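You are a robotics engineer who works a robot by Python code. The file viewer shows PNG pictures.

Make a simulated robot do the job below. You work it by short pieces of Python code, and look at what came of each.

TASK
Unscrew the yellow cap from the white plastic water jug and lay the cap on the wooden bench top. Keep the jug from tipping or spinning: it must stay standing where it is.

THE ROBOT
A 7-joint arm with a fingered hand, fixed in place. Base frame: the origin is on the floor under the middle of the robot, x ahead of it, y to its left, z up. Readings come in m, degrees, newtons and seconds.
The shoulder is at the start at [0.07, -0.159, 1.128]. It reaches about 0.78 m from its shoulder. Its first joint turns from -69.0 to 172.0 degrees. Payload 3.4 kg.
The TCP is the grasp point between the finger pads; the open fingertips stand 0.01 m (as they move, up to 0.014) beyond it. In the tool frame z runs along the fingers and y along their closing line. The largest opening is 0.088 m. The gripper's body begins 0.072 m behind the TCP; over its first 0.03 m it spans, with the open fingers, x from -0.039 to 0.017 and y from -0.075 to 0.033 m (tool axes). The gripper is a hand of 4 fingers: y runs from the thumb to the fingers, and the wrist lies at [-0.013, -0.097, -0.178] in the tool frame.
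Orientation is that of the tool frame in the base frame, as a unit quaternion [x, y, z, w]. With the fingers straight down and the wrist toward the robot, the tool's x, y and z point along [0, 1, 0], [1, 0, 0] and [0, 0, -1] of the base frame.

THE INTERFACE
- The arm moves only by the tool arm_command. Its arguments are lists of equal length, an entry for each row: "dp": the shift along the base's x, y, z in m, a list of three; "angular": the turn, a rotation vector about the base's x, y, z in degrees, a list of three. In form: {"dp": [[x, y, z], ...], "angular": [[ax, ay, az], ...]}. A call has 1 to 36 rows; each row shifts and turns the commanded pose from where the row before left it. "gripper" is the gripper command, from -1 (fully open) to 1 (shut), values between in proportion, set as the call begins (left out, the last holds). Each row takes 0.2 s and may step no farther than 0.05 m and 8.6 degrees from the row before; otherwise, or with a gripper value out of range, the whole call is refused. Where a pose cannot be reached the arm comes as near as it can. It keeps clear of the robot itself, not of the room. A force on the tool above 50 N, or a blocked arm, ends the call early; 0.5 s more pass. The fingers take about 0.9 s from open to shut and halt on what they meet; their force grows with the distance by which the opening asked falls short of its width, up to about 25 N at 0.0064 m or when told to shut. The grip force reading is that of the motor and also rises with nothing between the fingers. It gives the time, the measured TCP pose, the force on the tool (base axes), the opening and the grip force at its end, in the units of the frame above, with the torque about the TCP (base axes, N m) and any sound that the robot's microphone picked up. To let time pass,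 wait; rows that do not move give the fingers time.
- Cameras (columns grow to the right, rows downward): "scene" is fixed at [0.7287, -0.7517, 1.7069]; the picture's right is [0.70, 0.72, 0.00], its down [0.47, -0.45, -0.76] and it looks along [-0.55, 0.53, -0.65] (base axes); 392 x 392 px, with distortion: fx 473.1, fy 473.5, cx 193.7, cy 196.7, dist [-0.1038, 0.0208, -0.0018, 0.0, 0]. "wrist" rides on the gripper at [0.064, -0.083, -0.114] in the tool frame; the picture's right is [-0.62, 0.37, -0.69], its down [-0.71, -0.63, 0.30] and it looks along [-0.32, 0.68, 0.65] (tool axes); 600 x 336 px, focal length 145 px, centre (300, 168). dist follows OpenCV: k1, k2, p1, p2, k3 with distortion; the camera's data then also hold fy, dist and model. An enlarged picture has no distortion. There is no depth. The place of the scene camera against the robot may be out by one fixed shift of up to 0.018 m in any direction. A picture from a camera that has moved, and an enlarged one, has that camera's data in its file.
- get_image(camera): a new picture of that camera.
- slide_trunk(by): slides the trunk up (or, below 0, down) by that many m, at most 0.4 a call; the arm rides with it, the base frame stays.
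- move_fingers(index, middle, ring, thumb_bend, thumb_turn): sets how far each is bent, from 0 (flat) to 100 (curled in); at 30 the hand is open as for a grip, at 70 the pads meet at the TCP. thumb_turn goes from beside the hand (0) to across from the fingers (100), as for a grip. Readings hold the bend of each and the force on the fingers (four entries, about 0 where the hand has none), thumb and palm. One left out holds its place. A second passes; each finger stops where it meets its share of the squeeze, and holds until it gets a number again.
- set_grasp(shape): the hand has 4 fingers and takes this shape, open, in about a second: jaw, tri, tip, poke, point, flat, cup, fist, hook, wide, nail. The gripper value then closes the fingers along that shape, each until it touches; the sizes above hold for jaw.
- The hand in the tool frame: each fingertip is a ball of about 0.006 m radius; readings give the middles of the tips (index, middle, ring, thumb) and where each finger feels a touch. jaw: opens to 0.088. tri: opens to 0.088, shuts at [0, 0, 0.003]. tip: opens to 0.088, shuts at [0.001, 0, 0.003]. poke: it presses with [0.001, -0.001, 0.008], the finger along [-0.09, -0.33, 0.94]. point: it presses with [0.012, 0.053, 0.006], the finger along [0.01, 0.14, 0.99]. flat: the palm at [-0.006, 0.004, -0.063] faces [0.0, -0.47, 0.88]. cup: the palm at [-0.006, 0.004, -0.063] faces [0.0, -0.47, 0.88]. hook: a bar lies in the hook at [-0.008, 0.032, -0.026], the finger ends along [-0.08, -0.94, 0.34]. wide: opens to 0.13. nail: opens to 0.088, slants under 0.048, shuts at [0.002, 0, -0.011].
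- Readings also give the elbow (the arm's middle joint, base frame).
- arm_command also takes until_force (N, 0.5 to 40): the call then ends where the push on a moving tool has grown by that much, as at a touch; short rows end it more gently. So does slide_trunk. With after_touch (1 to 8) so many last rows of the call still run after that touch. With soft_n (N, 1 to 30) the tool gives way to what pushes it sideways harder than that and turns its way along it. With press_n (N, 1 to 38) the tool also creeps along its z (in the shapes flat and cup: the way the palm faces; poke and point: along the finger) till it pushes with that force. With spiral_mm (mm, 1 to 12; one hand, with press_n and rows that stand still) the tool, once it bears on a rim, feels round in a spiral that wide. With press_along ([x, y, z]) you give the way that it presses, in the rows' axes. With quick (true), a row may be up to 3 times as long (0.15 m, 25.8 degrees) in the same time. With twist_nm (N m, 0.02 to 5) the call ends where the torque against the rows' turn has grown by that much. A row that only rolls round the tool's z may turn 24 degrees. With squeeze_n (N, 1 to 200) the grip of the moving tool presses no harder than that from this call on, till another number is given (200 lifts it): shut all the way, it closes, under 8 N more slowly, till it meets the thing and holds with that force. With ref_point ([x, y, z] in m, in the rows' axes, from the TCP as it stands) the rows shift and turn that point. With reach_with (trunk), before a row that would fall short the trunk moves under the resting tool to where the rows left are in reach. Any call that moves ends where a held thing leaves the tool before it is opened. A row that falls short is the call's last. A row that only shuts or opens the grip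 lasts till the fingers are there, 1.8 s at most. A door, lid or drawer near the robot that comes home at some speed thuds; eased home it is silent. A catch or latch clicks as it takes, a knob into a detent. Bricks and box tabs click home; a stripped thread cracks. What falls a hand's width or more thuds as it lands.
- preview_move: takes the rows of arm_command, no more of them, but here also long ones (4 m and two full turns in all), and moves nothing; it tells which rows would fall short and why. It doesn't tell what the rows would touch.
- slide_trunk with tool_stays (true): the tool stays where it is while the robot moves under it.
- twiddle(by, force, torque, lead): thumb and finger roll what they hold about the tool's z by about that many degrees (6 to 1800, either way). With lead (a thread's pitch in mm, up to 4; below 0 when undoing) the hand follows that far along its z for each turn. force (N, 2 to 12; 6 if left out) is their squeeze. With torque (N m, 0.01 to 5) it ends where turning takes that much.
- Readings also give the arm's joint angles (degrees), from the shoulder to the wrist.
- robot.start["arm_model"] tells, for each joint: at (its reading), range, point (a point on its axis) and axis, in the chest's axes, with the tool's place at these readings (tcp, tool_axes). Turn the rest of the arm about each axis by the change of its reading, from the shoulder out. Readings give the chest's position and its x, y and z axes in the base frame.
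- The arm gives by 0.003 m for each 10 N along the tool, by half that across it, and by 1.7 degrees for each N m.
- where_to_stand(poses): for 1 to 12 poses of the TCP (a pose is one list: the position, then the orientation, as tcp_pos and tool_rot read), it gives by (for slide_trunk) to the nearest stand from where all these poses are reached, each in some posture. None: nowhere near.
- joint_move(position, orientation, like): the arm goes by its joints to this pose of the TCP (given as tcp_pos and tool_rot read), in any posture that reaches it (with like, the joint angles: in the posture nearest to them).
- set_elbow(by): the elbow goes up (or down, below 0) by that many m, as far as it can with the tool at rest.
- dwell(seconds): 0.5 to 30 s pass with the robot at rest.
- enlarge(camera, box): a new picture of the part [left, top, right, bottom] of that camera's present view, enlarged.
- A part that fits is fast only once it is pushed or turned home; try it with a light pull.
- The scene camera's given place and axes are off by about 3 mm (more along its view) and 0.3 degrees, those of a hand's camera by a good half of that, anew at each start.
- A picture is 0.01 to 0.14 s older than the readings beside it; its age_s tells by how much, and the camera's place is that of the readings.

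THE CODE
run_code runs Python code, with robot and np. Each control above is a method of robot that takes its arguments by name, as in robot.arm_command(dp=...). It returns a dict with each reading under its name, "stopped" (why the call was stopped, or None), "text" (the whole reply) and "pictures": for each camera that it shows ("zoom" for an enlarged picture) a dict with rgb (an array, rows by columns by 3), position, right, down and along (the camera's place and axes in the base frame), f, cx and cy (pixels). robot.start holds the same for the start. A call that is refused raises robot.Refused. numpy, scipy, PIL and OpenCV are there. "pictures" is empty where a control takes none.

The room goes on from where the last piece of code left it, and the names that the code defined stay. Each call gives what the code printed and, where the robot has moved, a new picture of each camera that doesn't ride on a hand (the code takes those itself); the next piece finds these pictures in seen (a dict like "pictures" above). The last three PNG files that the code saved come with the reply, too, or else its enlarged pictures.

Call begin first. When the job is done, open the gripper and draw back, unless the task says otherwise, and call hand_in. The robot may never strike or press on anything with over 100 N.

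Request:
begin()

```text
The code runs in /workdir/runs/start0.
time: 0.0
tcp_pos: [0.4619, -0.2989, 1.3246]
tool_rot: [0.708, 0.706, 0.0, 0.0]
force: [-0.3, -0.1, 0.6]
torque: [-0.01, -0.02, 0.02]
finger_gap: 0.0878
gripper_force: 0.0
shape: jaw
bend: [30.0, 30.0, 30.0, 30.0, 97.0]
finger forces: [0.0, 0.0, 0.0, 0.0, 0.0, 0.0]
fingertips: [[0.0052, 0.049, 0.002], [-0.0087, 0.0494, 0.0022], [-0.0226, 0.05, 0.0002], [-0.0006, -0.0499, 0.001]]
joint angles: [168.4, 46.2, 43.8, 70.6, -59.9, -87.3, 12.3]
elbow: [0.1334, -0.3443, 1.3259]
trunk travel left (down, up): [-0.75, 0.09]
chest position: [0.0, -0.0019, 1.1263]
chest axes: [[1.0, 0.0, -0.0002], [0.0, 1.0, 0.0016], [0.0002, -0.0016, 1.0]]
at 0 s; pictures: scene
```

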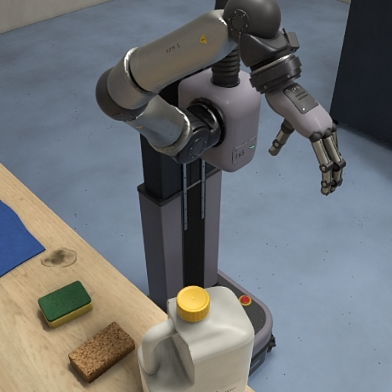

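```python
from PIL import Image
import json
print({k:v for k,v in robot.start.items() if k not in('pictures','text')})
for c,p in robot.start['pictures'].items(): print(c,{k:v for k,v in p.items() if k!='rgb'})
w=robot.get_image(camera='wrist')
print(w['text'])
for c,p in w['pictures'].items():
    print(c,{k:v for k,v in p.items() if k!='rgb'})
    Image.fromarray(p['rgb']).resize((1200,672),Image.LANCZOS).save('w.png')
s=robot.get_image(camera='scene')
Image.fromarray(s['pictures']['scene']['rgb']).resize((1176,1176),Image.LANCZOS).save('s.png')
z=robot.enlarge(camera='scene',box=[120,260,272,392])
Image.fromarray(z['pictures']['zoom']['rgb']).save('z.png')
print({k:v for k,v in z['pictures']['zoom'].items() if k!='rgb'},z['pictures']['zoom']['rgb'].shape)
```

```text
{'stopped': None, 'time': 0.0, 'tcp_pos': [0.4619, -0.2989, 1.3246], 'tool_rot': [0.708, 0.706, 0.0, 0.0], 'force': [-0.3, -0.1, 0.6], 'torque': [-0.01, -0.02, 0.02], 'finger_gap': 0.0878, 'gripper_force': 0.0, 'shape': 'jaw', 'bend': [30.0, 30.0, 30.0, 30.0, 97.0], 'finger forces': [0.0, 0.0, 0.0, 0.0, 0.0, 0.0], 'fingertips': [[0.0052, 0.049, 0.002], [-0.0087, 0.0494, 0.0022], [-0.0226, 0.05, 0.0002], [-0.0006, -0.0499, 0.001]], 'joint angles': [168.4, 46.2, 43.8, 70.6, -59.9, -87.3, 12.3], 'elbow': [0.1334, -0.3443, 1.3259], 'trunk travel left (down, up)': [-0.75, 0.09], 'chest position': [0.0, -0.0019, 1.1263], 'chest axes': [[1.0, 0.0, -0.0002], [0.0, 1.0, 0.0016], [0.0002, -0.0016, 1.0]], 'arm_model': {'at': [168.37, 46.22, 43.81, 70.62, -59.89, -87.26, 12.35], 'range': [[-66.0, 170.0], [-23.0, 147.0], [-147.0, 147.0], [2.0, 144.0], [-164.0, 164.0], [-115.0, 115.0], [-172.0, 172.0]], 'point': [[0.0698, -0.0904, 0.0004], [0.0698, -0.157, 0.0005], [0.0815, -0.2175, 0.0575], [0.1319, -0.345, 0.2002],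 [0.2035, -0.349, 0.2666], [0.3641, -0.3066, 0.3758], [0.3973, -0.3067, 0.3319]], 'axis': [[0.0, -1.0, 0.0016], [0.9795, -0.0003, -0.2015], [0.1394, -0.7209, 0.6789], [-0.5731, 0.5003, 0.649], [0.8081, 0.2132, 0.5492], [0.1695, -0.9769, 0.1298], [0.6022, -0.0016, -0.7984]], 'slides': [False, False, False, False, False, False, False], 'tcp': [0.4611, -0.2944, 0.198], 'tool_axes': [[0.0012, 1.0, -0.0011], [1.0, -0.0012, 0.0004], [0.0004, -0.0011, -1.0]]}}
scene {'position': array([ 0.7287, -0.7517,  1.7069]), 'right': array([0.697 , 0.7171, 0.    ]), 'down': array([ 0.4651, -0.452 , -0.7612]), 'along': array([-0.5458,  0.5305, -0.6486]), 'f': 473.1, 'cx': 193.7, 'cy': 196.7, 'fy': 473.5, 'dist': array([-0.1038,  0.0208, -0.0018,  0.    ,  0.    ]), 'model': 'radial', 'age_s': 0.037}
wrist {'position': array([ 0.3773, -0.234 ,  1.4375]), 'right': array([ 0.3679, -0.6205,  0.6924]), 'down': array([-0.63  , -0.7141, -0.3051]), 'along': array([ 0.6839, -0.324 , -0.6537]), 'f': 144.9, 'cx': 300.0, 'cy': 168.0, 'age_s': 0.039}
taken
wrist {'position': array([ 0.3773, -0.234 ,  1.4375]), 'right': array([ 0.3679, -0.6205,  0.6924]), 'down': array([-0.63  , -0.7141, -0.3051]), 'along': array([ 0.6839, -0.324 , -0.6537]), 'f': 144.9, 'cx': 300.0, 'cy': 168.0, 'age_s': 0.039}
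{'position': array([ 0.7287, -0.7517,  1.7069]), 'right': array([0.697 , 0.7171, 0.    ]), 'down': array([ 0.4651, -0.452 , -0.7612]), 'along': array([-0.5458,  0.5305, -0.6486]), 'f': 1193.3, 'cx': 189.9, 'cy': -133.6, 'age_s': 0.037} (392, 392, 3)
at 0 s; pictures: w.png, s.png, z.png
```

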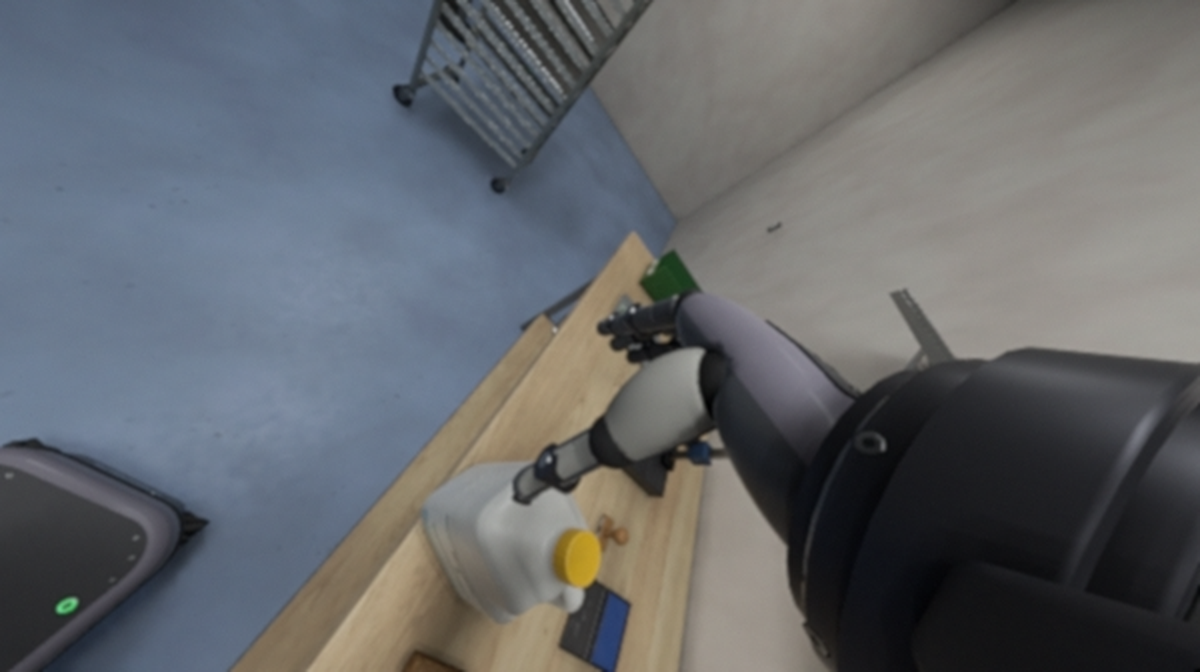

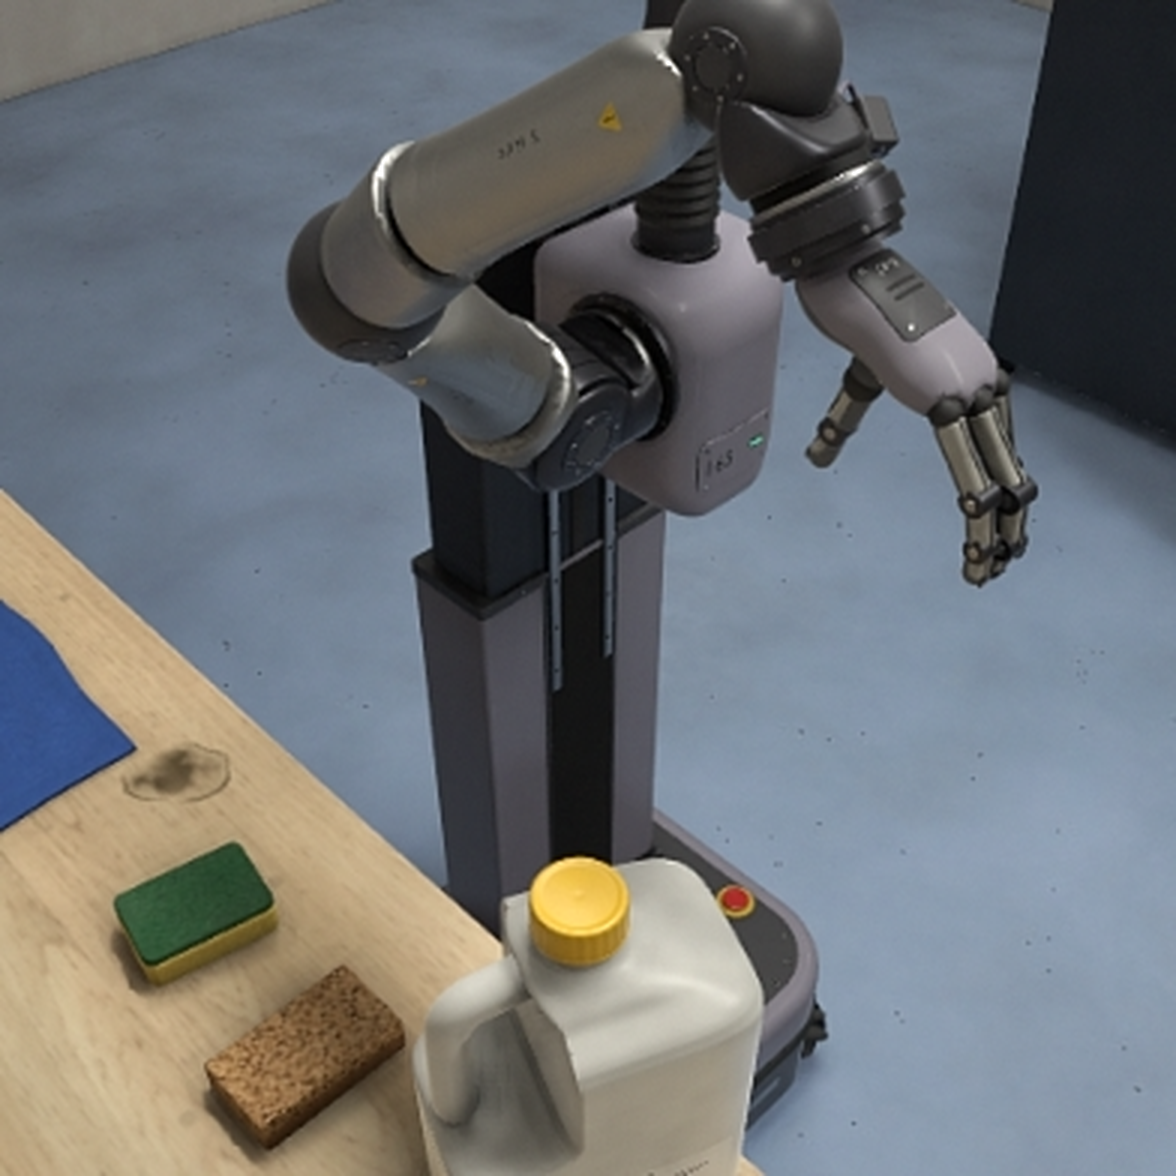

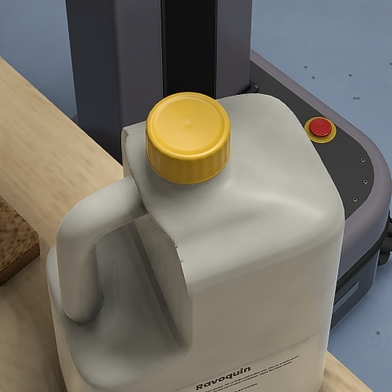

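```python
import cv2
from scipy.spatial.transform import Rotation as R
def ray(p,u,v):
    if 'dist' in p and p.get('dist') is not None:
        K=np.array([[p['f'],0,p['cx']],[0,p.get('fy',p['f']),p['cy']],[0,0,1]])
        x,y=cv2.undistortPoints(np.array([[[u,v]]],float),K,np.array(p['dist'],float))[0,0]
    else: x,y=(u-p['cx'])/p['f'],(v-p['cy'])/p['f']
    d=np.array(p['right'])*x+np.array(p['down'])*y+np.array(p['along'])
    return np.array(p['position']),d/np.linalg.norm(d)
def tri(rs):
    A=np.zeros((3,3));b=np.zeros(3)
    for o,d in rs:
        M=np.eye(3)-np.outer(d,d);A+=M;b+=M@o
    x=np.linalg.solve(A,b)
    return x,[float(np.linalg.norm(np.cross(x-o,d))) for o,d in rs]
def atz(p,u,v,z):
    o,d=ray(p,u,v);return o+d*(z-o[2])/d[2]
def proj(p,X):
    X=np.atleast_2d(X)-np.array(p['position'])
    c=np.stack([X@np.array(p['right']),X@np.array(p['down']),X@np.array(p['along'])],1)
    if p.get('dist') is not None:
        K=np.array([[p['f'],0,p['cx']],[0,p.get('fy',p['f']),p['cy']],[0,0,1]])
        return cv2.projectPoints(c,np.zeros(3),np.zeros(3),K,np.array(p['dist'],float))[0][:,0]
    return np.stack([c[:,0]/c[:,2]*p['f']+p['cx'],c[:,1]/c[:,2]*p['f']+p['cy']],1)
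Z0=z['pictures']['zoom'];S0=s['pictures']['scene'];W0=w['pictures']['wrist']
zw=robot.enlarge(camera='wrist',box=[200,200,336,336]);ZW0=zw['pictures']['zoom']
print(ZW0['rgb'].shape)
Image.fromarray(ZW0['rgb']).resize((900,900),Image.LANCZOS).save('zw.png')
print(tri([ray(Z0,187,123),ray(W0,293,279)]))
z2=robot.enlarge(camera='scene',box=[160,272,226,338]);Z1=z2['pictures']['zoom']
Image.fromarray(Z1['rgb']).resize((784,784),Image.LANCZOS).save('z.png')
```

```text
(336, 600, 3)
(array([ 0.43244812, -0.47066316,  1.17572031]), [0.00365501939225436, 0.0036550193922543477])
at 0 s; pictures: zw.png, z.png
```

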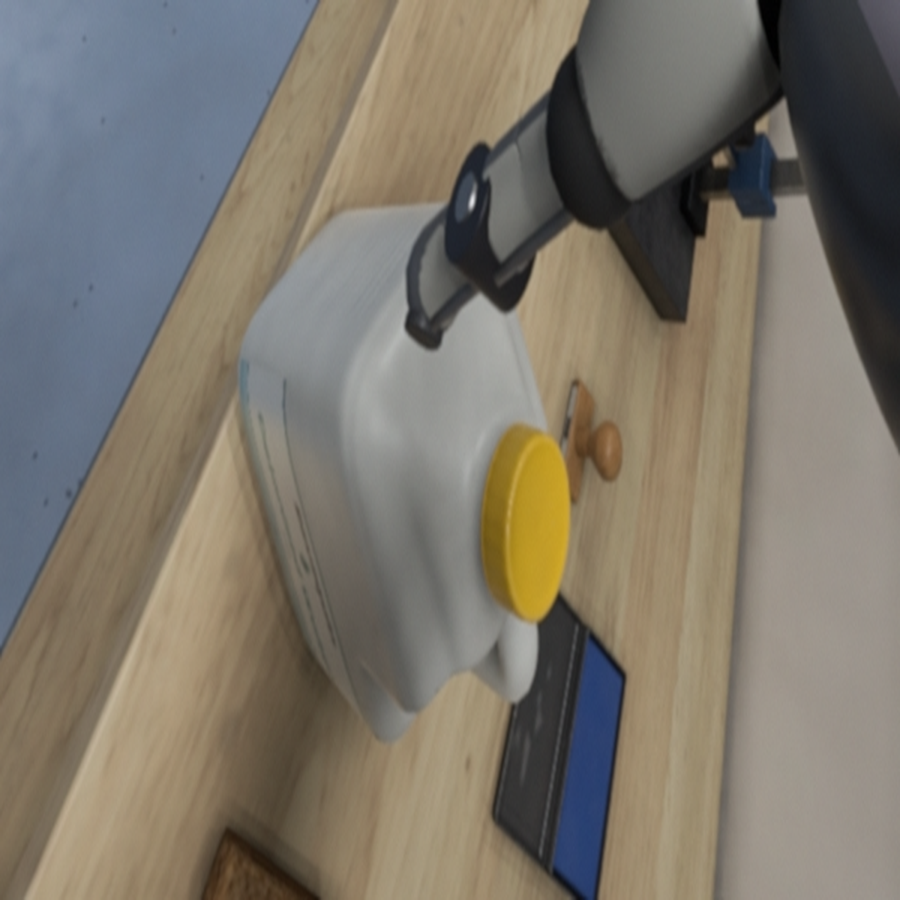

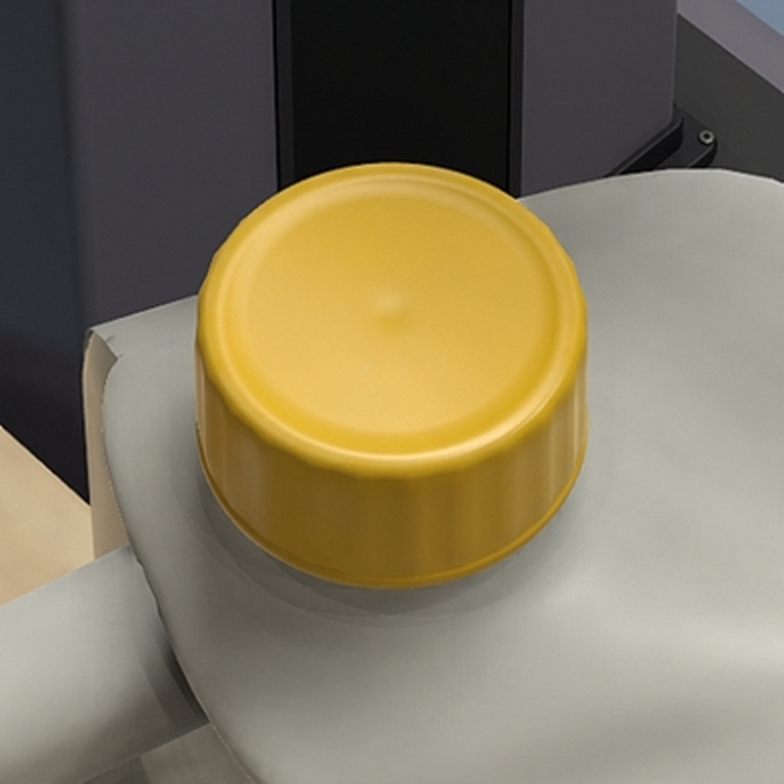

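```python
def rd(r,keys=('time','tcp_pos','tool_rot','force','torque','finger_gap','gripper_force','joint angles','stopped')):
    print({k:r.get(k) for k in keys})
cur=robot.start
def goto(pos=None,rot=None,step=0.03,astep=6,**kw):
    global cur
    p0=np.array(cur['tcp_pos']);r0=R.from_quat(cur['tool_rot'])
    dp=np.zeros(3) if pos is None else np.array(pos)-p0
    rv=np.zeros(3) if rot is None else (rot*r0.inv()).as_rotvec(degrees=True)
    n=int(max(1,np.ceil(np.linalg.norm(dp)/step),np.ceil(np.linalg.norm(rv)/astep)))
    assert n<=36
    cur=robot.arm_command(dp=[list(dp/n)]*n,angular=[list(rv/n)]*n,**kw)
    return cur
def down(yaw):
    return R.from_euler('z',yaw,degrees=True)*R.from_matrix(np.array([[0,1,0],[1,0,0],[0,0,-1.]]).T)
def wpic():
    return robot.get_image(camera='wrist')['pictures']['wrist']
def save(p,name,k=2):
    im=Image.fromarray(p['rgb']);im.resize((int(im.width*k),int(im.height*k)),Image.LANCZOS).save(name)
def zoom_at(cam,X,half,full=None):
    full=full or robot.get_image(camera=cam)['pictures'][cam]
    u,v=proj(full,X)[0]
    H,W=full['rgb'].shape[:2]
    hw=half*W/H
    l=np.clip(u-hw,0,W-2*hw);t=np.clip(v-half,0,H-2*half)
    return robot.enlarge(camera=cam,box=[int(l),int(t),int(l+2*hw),int(t+2*half)])['pictures']['zoom']
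cap=np.array([0.432,-0.471,1.176])
views=[]
print(robot.preview_move(dp=[[-0.10,-0.1,0],[0,-0.1,0],[0.07,0.03,0],[0,0,-0.15]],angular=[[0,0,0]]*4)['text'])
goto([0.36,-0.40,1.3246]);rd(cur)
W1=wpic();save(W1,'w1.png');ZW1=zoom_at('wrist',cap,40,W1);save(ZW1,'zw1.png')
```

```text
every row is in reach
fingertips at the last pose, as now bent (base frame): [[0.48, -0.462, 1.173], [0.481, -0.476, 1.172], [0.481, -0.49, 1.174], [0.381, -0.467, 1.173]]
{'time': 2.4, 'tcp_pos': [0.3598, -0.3977, 1.3237], 'tool_rot': [0.708, 0.706, 0.001, -0.001], 'force': [0.1, -0.2, -0.7], 'torque': [-0.03, 0.0, 0.03], 'finger_gap': 0.0878, 'gripper_force': 0.0, 'joint angles': [165.1, 68.0, 72.7, 74.4, -81.4, -111.3, 6.0], 'stopped': None}
at 2 s; pictures: scene, w1.png, zw1.png
```

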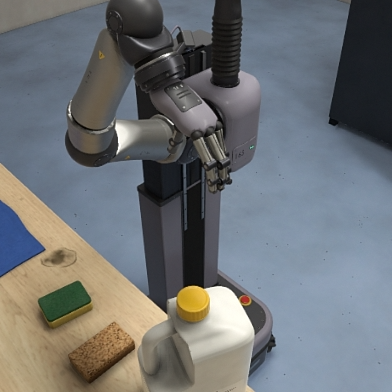

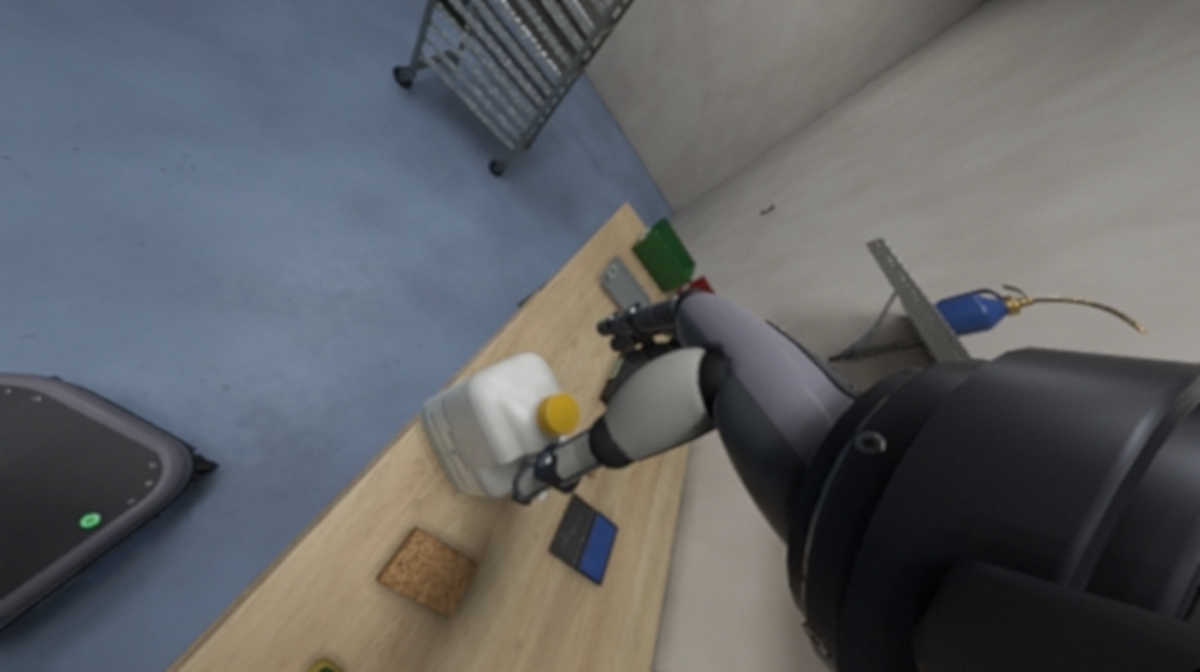

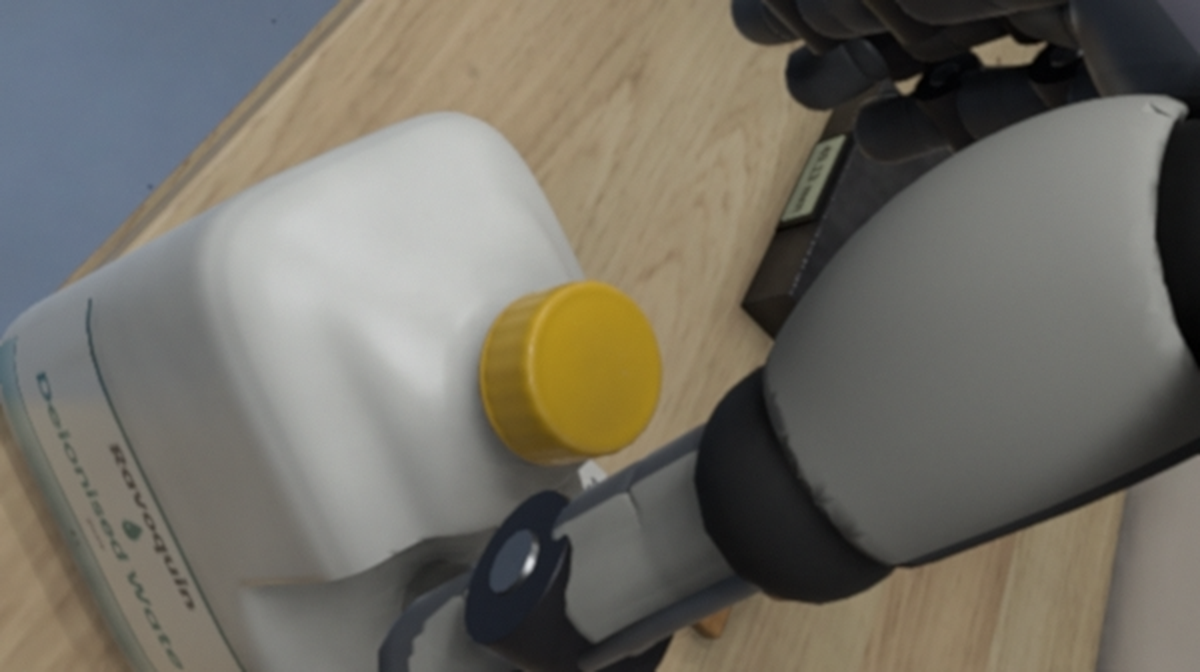

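```python
goto([0.42,-0.46,1.25]);rd(cur)
W2=wpic();save(W2,'w2.png');ZW2=zoom_at('wrist',cap,40,W2);save(ZW2,'zw2.png')
from scipy.optimize import least_squares
from scipy.spatial import ConvexHull
def ymask(p,near=None):
    hsv=cv2.cvtColor(p['rgb'],cv2.COLOR_RGB2HSV)
    m=((hsv[...,0]>15)&(hsv[...,0]<32)&(hsv[...,1]>135)&(hsv[...,2]>50)).astype(np.uint8)
    m=cv2.morphologyEx(m,cv2.MORPH_OPEN,np.ones((3,3),np.uint8))
    n,l,st,ce=cv2.connectedComponentsWithStats(m)
    i=1+np.argmax(st[1:,4])
    c=max(cv2.findContours((l==i).astype(np.uint8),cv2.RETR_EXTERNAL,cv2.CHAIN_APPROX_NONE)[0],key=len)[:,0].astype(float)
    return c
th=np.linspace(0,2*np.pi,72,endpoint=False)
D=np.stack([np.cos(th[::2]),np.sin(th[::2])],1)
def cyl(q):
    x,y,z,r,h=q
    a=np.stack([x+r*np.cos(th),y+r*np.sin(th),z+0*th],1)
    b=a.copy();b[:,2]-=h
    a2=np.stack([x+(r-.001)*np.cos(th),y+(r-.001)*np.sin(th),z+0*th],1);a[:,2]-=.0015
    return np.vstack([a,a2,b])
def fit(ps,q0=[*cap,0.023,0.024]):
    cs=[ymask(p) for p in ps]
    def f(q):
        return np.concatenate([((proj(p,cyl(q))@D.T).max(0)-(c@D.T).max(0)-0.5)/p['f']*300 for p,c in zip(ps,cs)])
    o=least_squares(f,q0,x_scale=0.001,loss='soft_l1')
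    return o.x,np.sqrt(np.mean(o.fun**2))
print(fit([ZW0,ZW1,ZW2]));print(fit([ZW0,ZW1]));print(fit([ZW0,ZW1,ZW2,Z1]))
```

```text
{'time': 3.8, 'tcp_pos': [0.4189, -0.4607, 1.2523], 'tool_rot': [0.708, 0.706, 0.001, -0.001], 'force': [-0.8, 0.8, 0.6], 'torque': [0.01, 0.0, -0.02], 'finger_gap': 0.0878, 'gripper_force': 0.1, 'joint angles': [157.1, 72.9, 66.9, 69.4, -84.0, -98.5, -4.7], 'stopped': None}
(array([ 0.42904417, -0.475842  ,  1.17174736,  0.02254204,  0.02422993]), np.float64(0.9725760949479679))
(array([ 0.42955376, -0.47583718,  1.17300375,  0.02244558,  0.02506674]), np.float64(0.5150345427666052))
(array([ 0.42886959, -0.47519992,  1.17262617,  0.02248157,  0.024211  ]), np.float64(1.7730043646573361))
at 4 s; pictures: scene, w2.png, zw2.png
```

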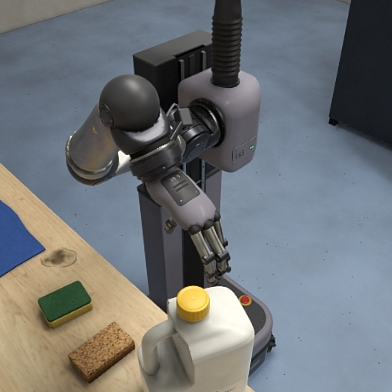

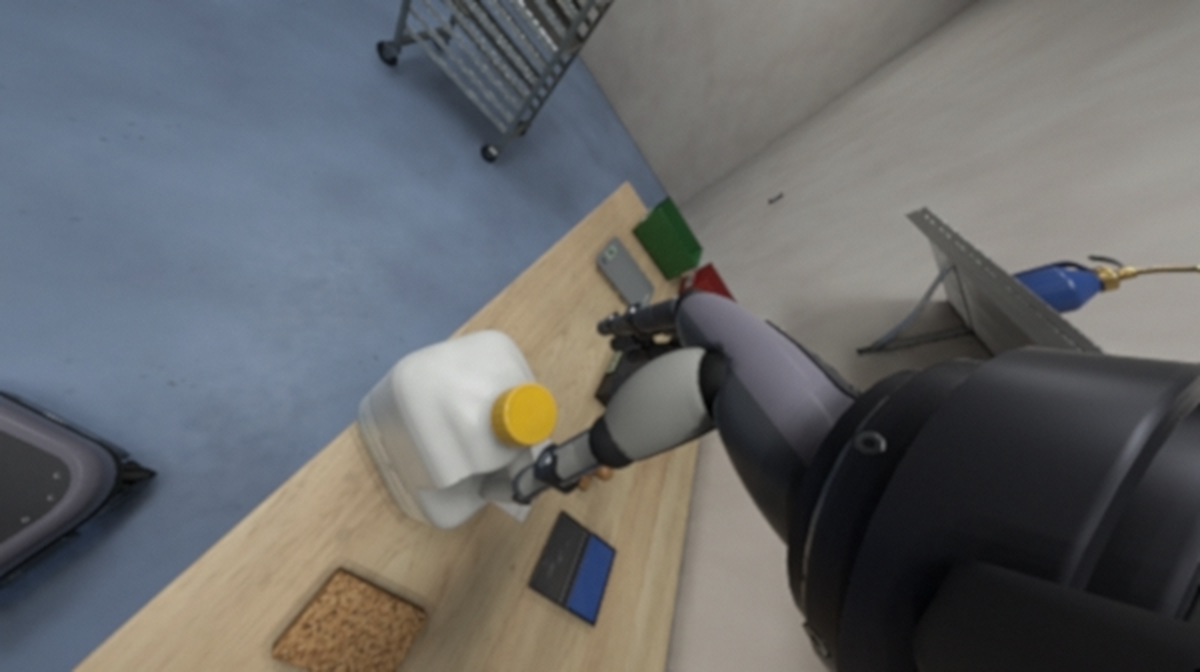

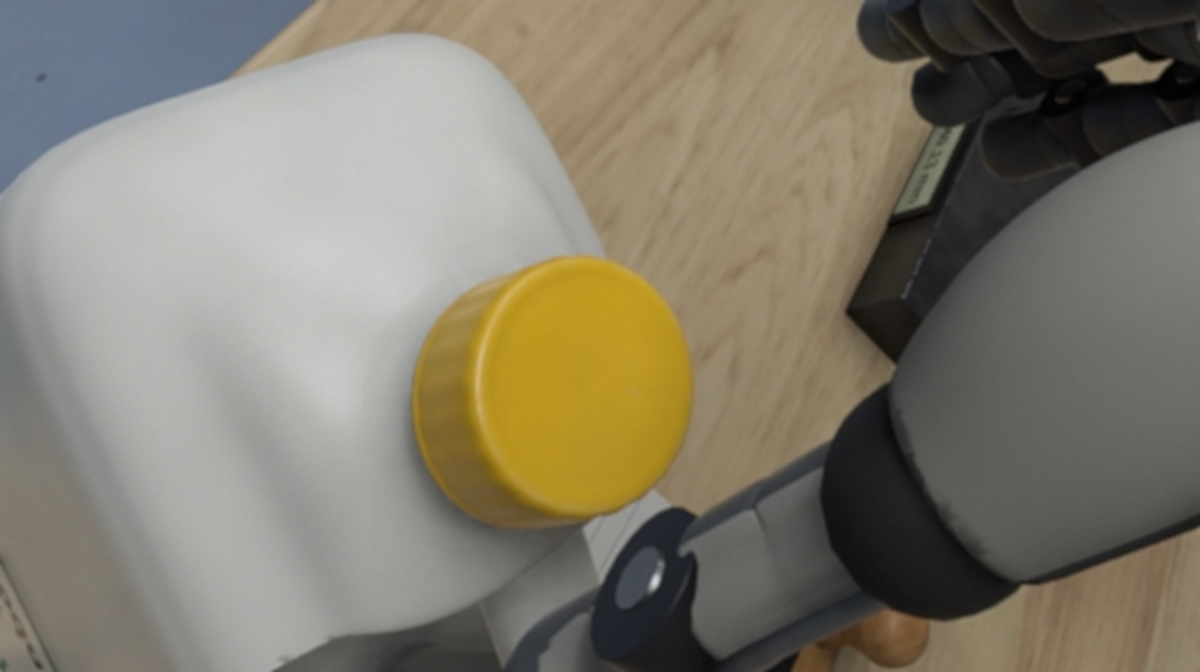

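```python
cap=np.array([0.4292,-0.4758,1.172])
for a,b in [((550,549),(528,586)),((600,584),(594,625)),((577,495),(563,511)),((416,529),(341,568)),((378,578),(273,650))]:
    print(tri([ray(W1,a[0]/2,a[1]/2),ray(W2,b[0]/2,b[1]/2)]))
print(tri([ray(W0,280,323.5),ray(W1,275,274.5),ray(W2,264,293)]))
print('cork',tri([ray(S0,403/3,1018/3),ray(W1,416/2,529/2),ray(W2,341/2,568/2)]))
print('cork',tri([ray(S0,343/3,965/3),ray(W1,378/2,578/2),ray(W2,273/2,650/2)]))
print('corner',tri([ray(W0,633/2,232/2),ray(W1,627/2,203/2),ray(W2,627/2,182/2)]))
for yaw in range(-180,180,30):
    q=down(yaw).as_quat()
    r=robot.where_to_stand(poses=[[0.4292,-0.4758,1.158,*map(float,q)]])
    print(yaw,r['text'])
```

```text
(array([ 0.35304412, -0.69699093,  0.94706905]), [0.000445555297842114, 0.00044555529784250406])
(array([ 0.35578984, -0.85196692,  0.92977126]), [0.00038009041239793755, 0.0003800904123977185])
(array([ 0.45039359, -0.70577268,  0.9431354 ]), [0.002750125702597976, 0.00275012570259805])
(array([ 0.28877035, -0.49886479,  0.90553571]), [0.0003737541113436699, 0.0003737541113436949])
(array([ 0.23052016, -0.49439715,  0.91903424]), [0.0014548150962168057, 0.0014548150962167402])
(array([ 0.35589441, -0.7146348 ,  0.92273757]), [0.0008834074349270664, 0.0011188544047848888, 0.0017677229424159213])
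cork (array([ 0.291616  , -0.48985608,  0.93222754]), [0.005117459536136066, 0.003792305083448904, 0.002648633987340632])
cork (array([ 0.23338058, -0.49052118,  0.92949367]), [0.003084837832043368, 0.0014016130945593511, 0.0029495793477232477])
corner (array([ 1.49503596, -0.39779842,  0.89268178]), [0.0020115839144503205, 0.002435473600953402, 0.0010074425450963258])
-180 by: None
-150 by: None
-120 by: 0.0
-90 by: 0.0
-60 by: 0.0
-30 by: 0.0
0 by: 0.0
30 by: 0.0
60 by: None
90 by: None
120 by: None
150 by: None
at 4 s; pictures: scene
```

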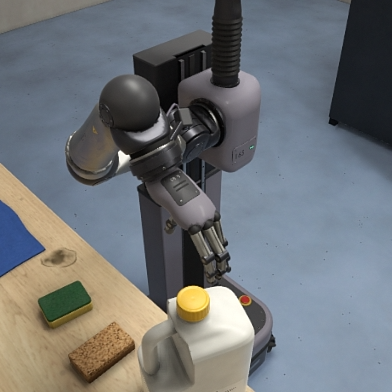

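```python
cur=robot.set_grasp(shape='tri');print(cur['text'])
for g in (-0.4,-0.02,-0.5):
    cur=robot.arm_command(dp=[[0,0,0]]*2,angular=[[0,0,0]]*2,gripper=g)
    print(g,cur['finger_gap'],cur['fingertips'],cur['bend'])
dp=(np.array([0.4292,-0.4758,1.165])-cur['tcp_pos']).tolist()
print(robot.preview_move(dp=[dp]+[[0,0,0]]*15,angular=[[0,0,0]]+[[0,0,-10]]*15)['text'])
print(robot.preview_move(dp=[dp]+[[0,0,0]]*8,angular=[[0,0,0]]+[[0,0,10]]*8)['text'])
```

```text
time: 4.7
tcp_pos: [0.4196, -0.4602, 1.25]
tool_rot: [0.708, 0.706, 0.001, -0.001]
force: [-0.2, 0.1, 1.0]
torque: [0.04, 0.01, 0.01]
finger_gap: 0.0864
gripper_force: 0.1
shape: tri
bend: [31.0, 30.0, 91.0, 30.0, 97.0]
finger forces: [0.0, 0.1, 0.0, 0.1, 0.0, 0.1]
fingertips: [[0.0077, 0.0491, 0.0021], [-0.0072, 0.0502, 0.0023], [-0.022, -0.006, -0.0417], [-0.0006, -0.0499, 0.001]]
joint angles: [157.1, 73.0, 66.9, 69.6, -84.1, -98.4, -4.6]
elbow: [0.1198, -0.4183, 1.2192]
trunk travel left (down, up): [-0.75, 0.09]
chest position: [-0.0001, -0.0023, 1.1259]
chest axes: [[1.0, 0.0, -0.0001], [0.0, 1.0, 0.002], [0.0001, -0.002, 1.0]]
-0.4 0.0612 [[0.0074, 0.037, 0.0026], [-0.0071, 0.037, 0.0033], [-0.0208, -0.0068, -0.0466], [-0.0003, -0.0382, 0.0021]] [42.0, 42.0, 95.0, 43.0, 99.0]
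-0.02 0.0439 [[0.0072, 0.0283, 0.0034], [-0.007, 0.0292, 0.0035], [-0.0208, -0.0068, -0.0466], [0.0004, -0.0273, 0.0026]] [50.0, 50.0, 95.0, 51.0, 100.0]
-0.5 0.0657 [[0.0069, 0.0389, 0.0038], [-0.0065, 0.0392, 0.0029], [-0.0208, -0.0068, -0.0466], [0.0, -0.0397, 0.0025]] [40.0, 40.0, 95.0, 41.0, 99.0]
every row is in reach
fingertips at the last pose, as now bent (base frame): [[0.399, -0.502, 1.162], [0.392, -0.49, 1.163], [0.424, -0.455, 1.213], [0.464, -0.456, 1.164]]
would fall short: row 9 (row 9: joint 6 at its end (1 is at the shoulder); short by 0.001 m and 11.0 degrees; the last pose is in reach with the trunk moved by 0.05 m; with reach_with the robot looks for a place from which the rows are in reach)
fingertips at the last pose, as now bent (base frame): [[0.429, -0.437, 1.162], [0.443, -0.439, 1.163], [0.449, -0.486, 1.213], [0.422, -0.516, 1.164]]
at 9 s; pictures: scene
```

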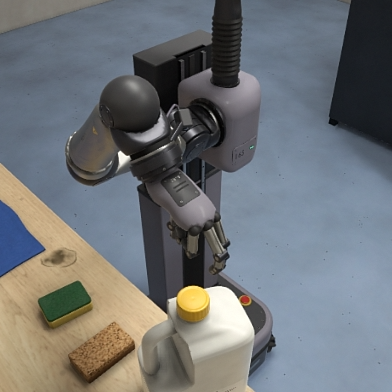

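```python
goto([cap[0],cap[1],1.225],down(0),gripper=-0.7);cur=robot.dwell(seconds=0.5);rd(cur)
W3=wpic();ZW3=zoom_at('wrist',cap,40,W3)
goto([cap[0],cap[1],1.225],down(-90));cur=robot.dwell(seconds=0.5);rd(cur);print(cur['elbow'])
W4=wpic();save(W4,'w4.png');ZW4=zoom_at('wrist',cap,40,W4);save(ZW4,'zw4.png');save(ZW3,'zw3.png')
print(fit([ZW0,ZW1,ZW2,ZW3,ZW4]));print(fit([ZW3,ZW4]))
```

```text
{'time': 10.0, 'tcp_pos': [0.4283, -0.475, 1.2256], 'tool_rot': [0.708, 0.706, 0.001, -0.001], 'force': [0.8, -0.1, 0.4], 'torque': [0.01, -0.01, 0.0], 'finger_gap': 0.0738, 'gripper_force': 0.1, 'joint angles': [155.3, 75.1, 65.4, 69.5, -84.4, -95.1, -6.8], 'stopped': None}
{'time': 14.3, 'tcp_pos': [0.4299, -0.4781, 1.2264], 'tool_rot': [1.0, 0.005, -0.003, -0.002], 'force': [0.7, 0.4, -0.1], 'torque': [0.01, 0.0, 0.0], 'finger_gap': 0.0738, 'gripper_force': 0.0, 'joint angles': [153.4, 58.8, 51.1, 71.8, -108.5, -115.1, 78.5], 'stopped': None}
[0.1608, -0.385, 1.2656]
(array([ 0.43012768, -0.47673022,  1.16902192,  0.02304329,  0.02369532]), np.float64(1.017516219627838))
(array([ 0.43046826, -0.47675325,  1.16841581,  0.02314855,  0.02389219]), np.float64(0.6596178442408375))
at 14 s; pictures: scene, w4.png, zw4.png, zw3.png
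```

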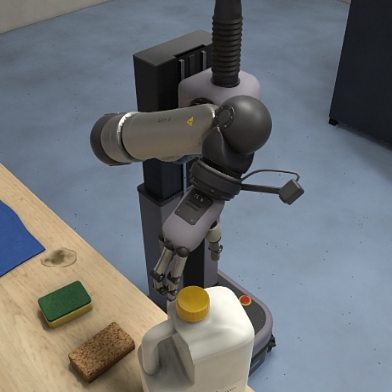

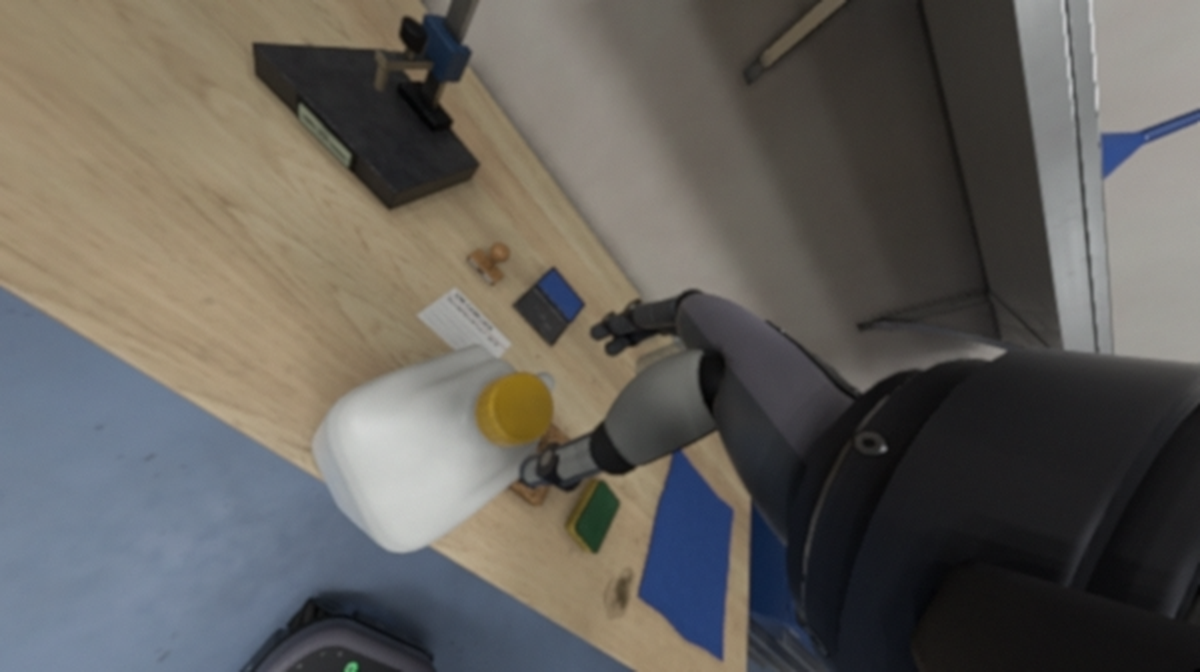

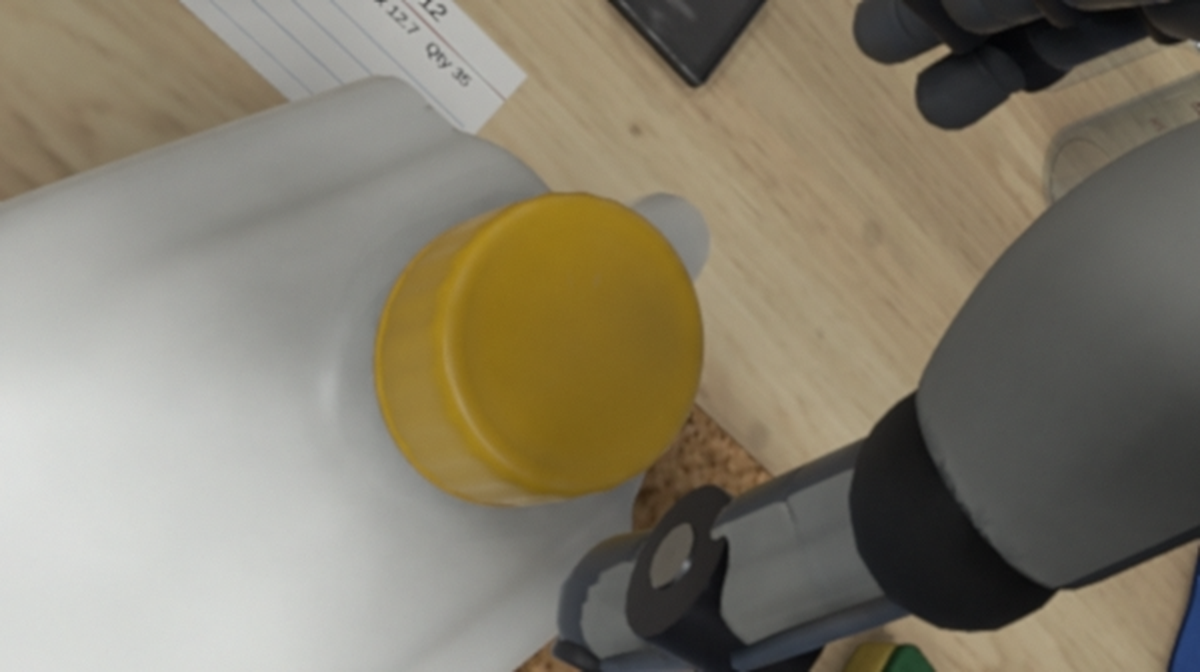

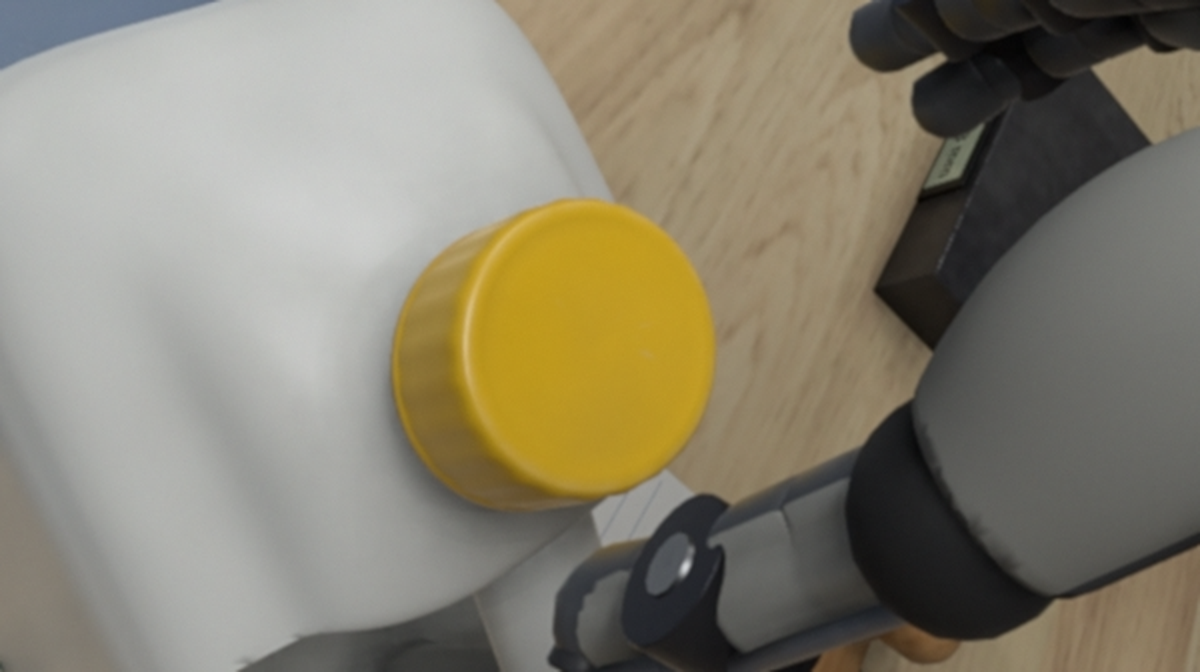

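```python
cap=np.array([0.4300,-0.4765,1.170])
cur=robot.slide_trunk(by=0.07,tool_stays=True);rd(cur)
goto([cap[0],cap[1],1.20],down(-70));cur=robot.dwell(seconds=0.5);rd(cur)
goto([cap[0],cap[1],1.163],down(-70),step=0.008,until_force=4);cur=robot.dwell(seconds=0.5);print(cur['text'])
def yaw_of(r):
    M=R.from_quat(r['tool_rot']).as_matrix();return np.degrees(np.arctan2(M[1,1],M[0,1]))
print(yaw_of(cur))
W5=wpic();ZW5=zoom_at('wrist',cap,60,W5);save(ZW5,'zw.png')
def sz(name='z.png',box=[120,240,272,392]):
    p=robot.enlarge(camera='scene',box=box)['pictures']['zoom'];save(p,name);return p
ZS5=sz()
print(fit([ZW3,ZW4,ZW5]))
```

```text
{'time': 15.8, 'tcp_pos': [0.4301, -0.4782, 1.2259], 'tool_rot': [1.0, 0.005, -0.003, -0.002], 'force': [-0.5, 0.8, -0.2], 'torque': [-0.01, 0.02, 0.0], 'finger_gap': 0.0738, 'gripper_force': 0.1, 'joint angles': [151.8, 67.6, 49.0, 84.3, -110.6, -112.7, 86.6], 'stopped': None}
{'time': 17.7, 'tcp_pos': [0.4311, -0.4747, 1.1997], 'tool_rot': [0.985, 0.17, 0.0, -0.001], 'force': [0.2, -0.1, 0.4], 'torque': [0.01, 0.0, 0.02], 'finger_gap': 0.0738, 'gripper_force': 0.1, 'joint angles': [156.3, 77.6, 48.0, 94.4, -114.3, -104.7, 72.4], 'stopped': None}
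time: 20.1
tcp_pos: [0.4297, -0.477, 1.1631]
tool_rot: [0.985, 0.174, -0.001, 0.0]
force: [-0.2, -0.1, 0.0]
mean force: [-0.16, -0.24, 0.03]
torque: [0.0, 0.0, 0.01]
finger_gap: 0.0738
gripper_force: 0.1
shape: tri
bend: [36.0, 36.0, 95.0, 37.0, 98.0]
finger forces: [0.0, 0.0, 0.1, 0.1, 0.0, 0.0]
fingertips: [[0.0068, 0.0429, 0.0042], [-0.0065, 0.0434, 0.0025], [-0.0206, -0.0063, -0.0462], [-0.0004, -0.0441, 0.0028]]
joint angles: [155.4, 82.2, 45.9, 98.7, -117.3, -102.6, 74.1]
elbow: [0.1123, -0.4312, 1.2361]
trunk travel left (down, up): [-0.82, 0.02]
chest position: [-0.0004, -0.0019, 1.1945]
chest axes: [[1.0, 0.0, -0.0001], [0.0, 1.0, 0.002], [0.0001, -0.002, 1.0]]
-69.96415067149977
(array([ 0.43058013, -0.47688966,  1.16828006,  0.02313299,  0.02347742]), np.float64(1.1408933642099603))
at 20 s; pictures: scene, zw.png, z.png
```

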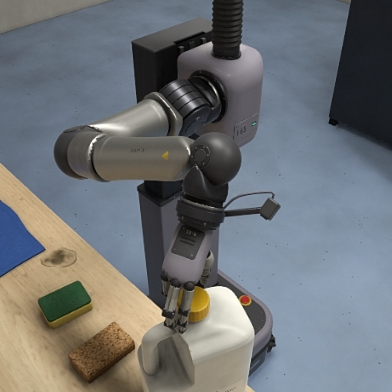

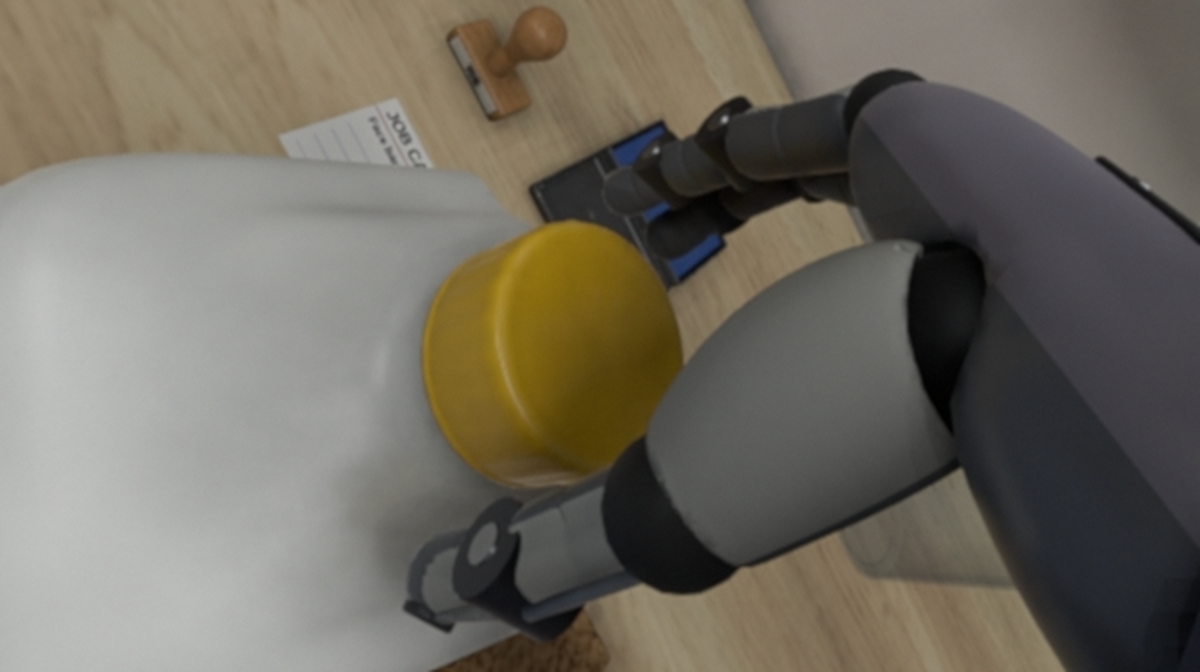

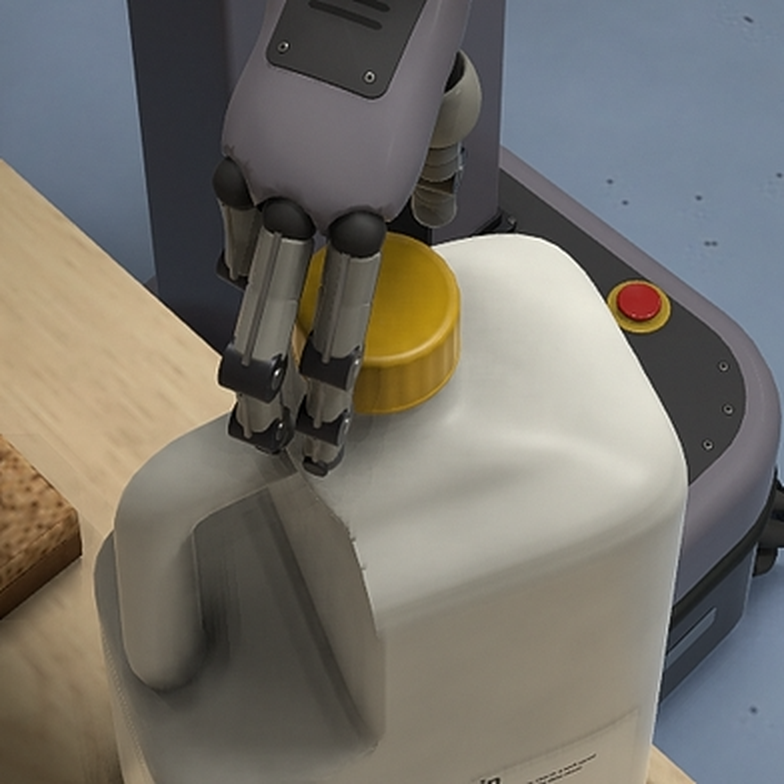

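```python
def still(n=3,**kw):
    global cur
    cur=robot.arm_command(dp=[[0,0,0]]*n,angular=[[0,0,0]]*n,**kw);return cur
def rs(r):
    print('t',r['time'],'p',r['tcp_pos'],'yaw %.1f'%yaw_of(r),'F',r.get('mean force',r['force']),'T',r['torque'],'gap',r['finger_gap'],'gf',r['gripper_force'],r['finger forces'],r['stopped'],[l for l in r['text'].split('\n') if 'sound' in l or 'heard' in l])
cur=robot.arm_command(dp=[[0.0003,0.0003,-0.002]],angular=[[0,0,0]],gripper=-0.3);rs(cur)
still(6,gripper=1,squeeze_n=5);print(cur['text'])
ZW6=zoom_at('wrist',cap,60);save(ZW6,'zw.png');ZS6=sz()
```

```text
t 20.9 p [0.4297, -0.4774, 1.1617] yaw -70.0 F [-1.0, 0.2, -0.5] T [0.02, 0.0, -0.01] gap 0.0591 gf 3.2 [0.1, 0.0, 0.0, 0.1, 0.0, 0.1] None []
time: 23.2
tcp_pos: [0.4298, -0.4778, 1.1614]
tool_rot: [0.985, 0.174, -0.001, 0.0]
force: [0.2, -1.9, 0.9]
mean force: [0.05, -1.04, 0.07]
torque: [-0.01, 0.01, -0.06]
finger_gap: 0.0414
gripper_force: 5.1
shape: tri
bend: [51.0, 52.0, 100.0, 50.0, 100.0]
finger forces: [2.6, 2.9, 0.1, 0.0, 4.2, 0.1]
fingertips: [[0.0082, 0.0266, 0.0031], [-0.0076, 0.0262, 0.0029], [-0.0206, -0.0049, -0.0536], [0.0002, -0.0284, 0.003]]
touch: [[0.006, 0.0229, 0.0033], [-0.0049, 0.0226, 0.0029], -, [-0.0005, -0.024, 0.0025]]
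joint angles: [155.3, 82.4, 45.8, 98.9, -117.4, -102.4, 74.4]
elbow: [0.1118, -0.4339, 1.2381]
joints allow a turn about the tool's z of: [100.0, -150.0]
trunk travel left (down, up): [-0.82, 0.02]
chest position: [0.0002, -0.0032, 1.1935]
chest axes: [[1.0, 0.0, -0.0002], [0.0, 1.0, 0.0023], [0.0002, -0.0023, 1.0]]
at 23 s; pictures: scene, zw.png, z.png
```

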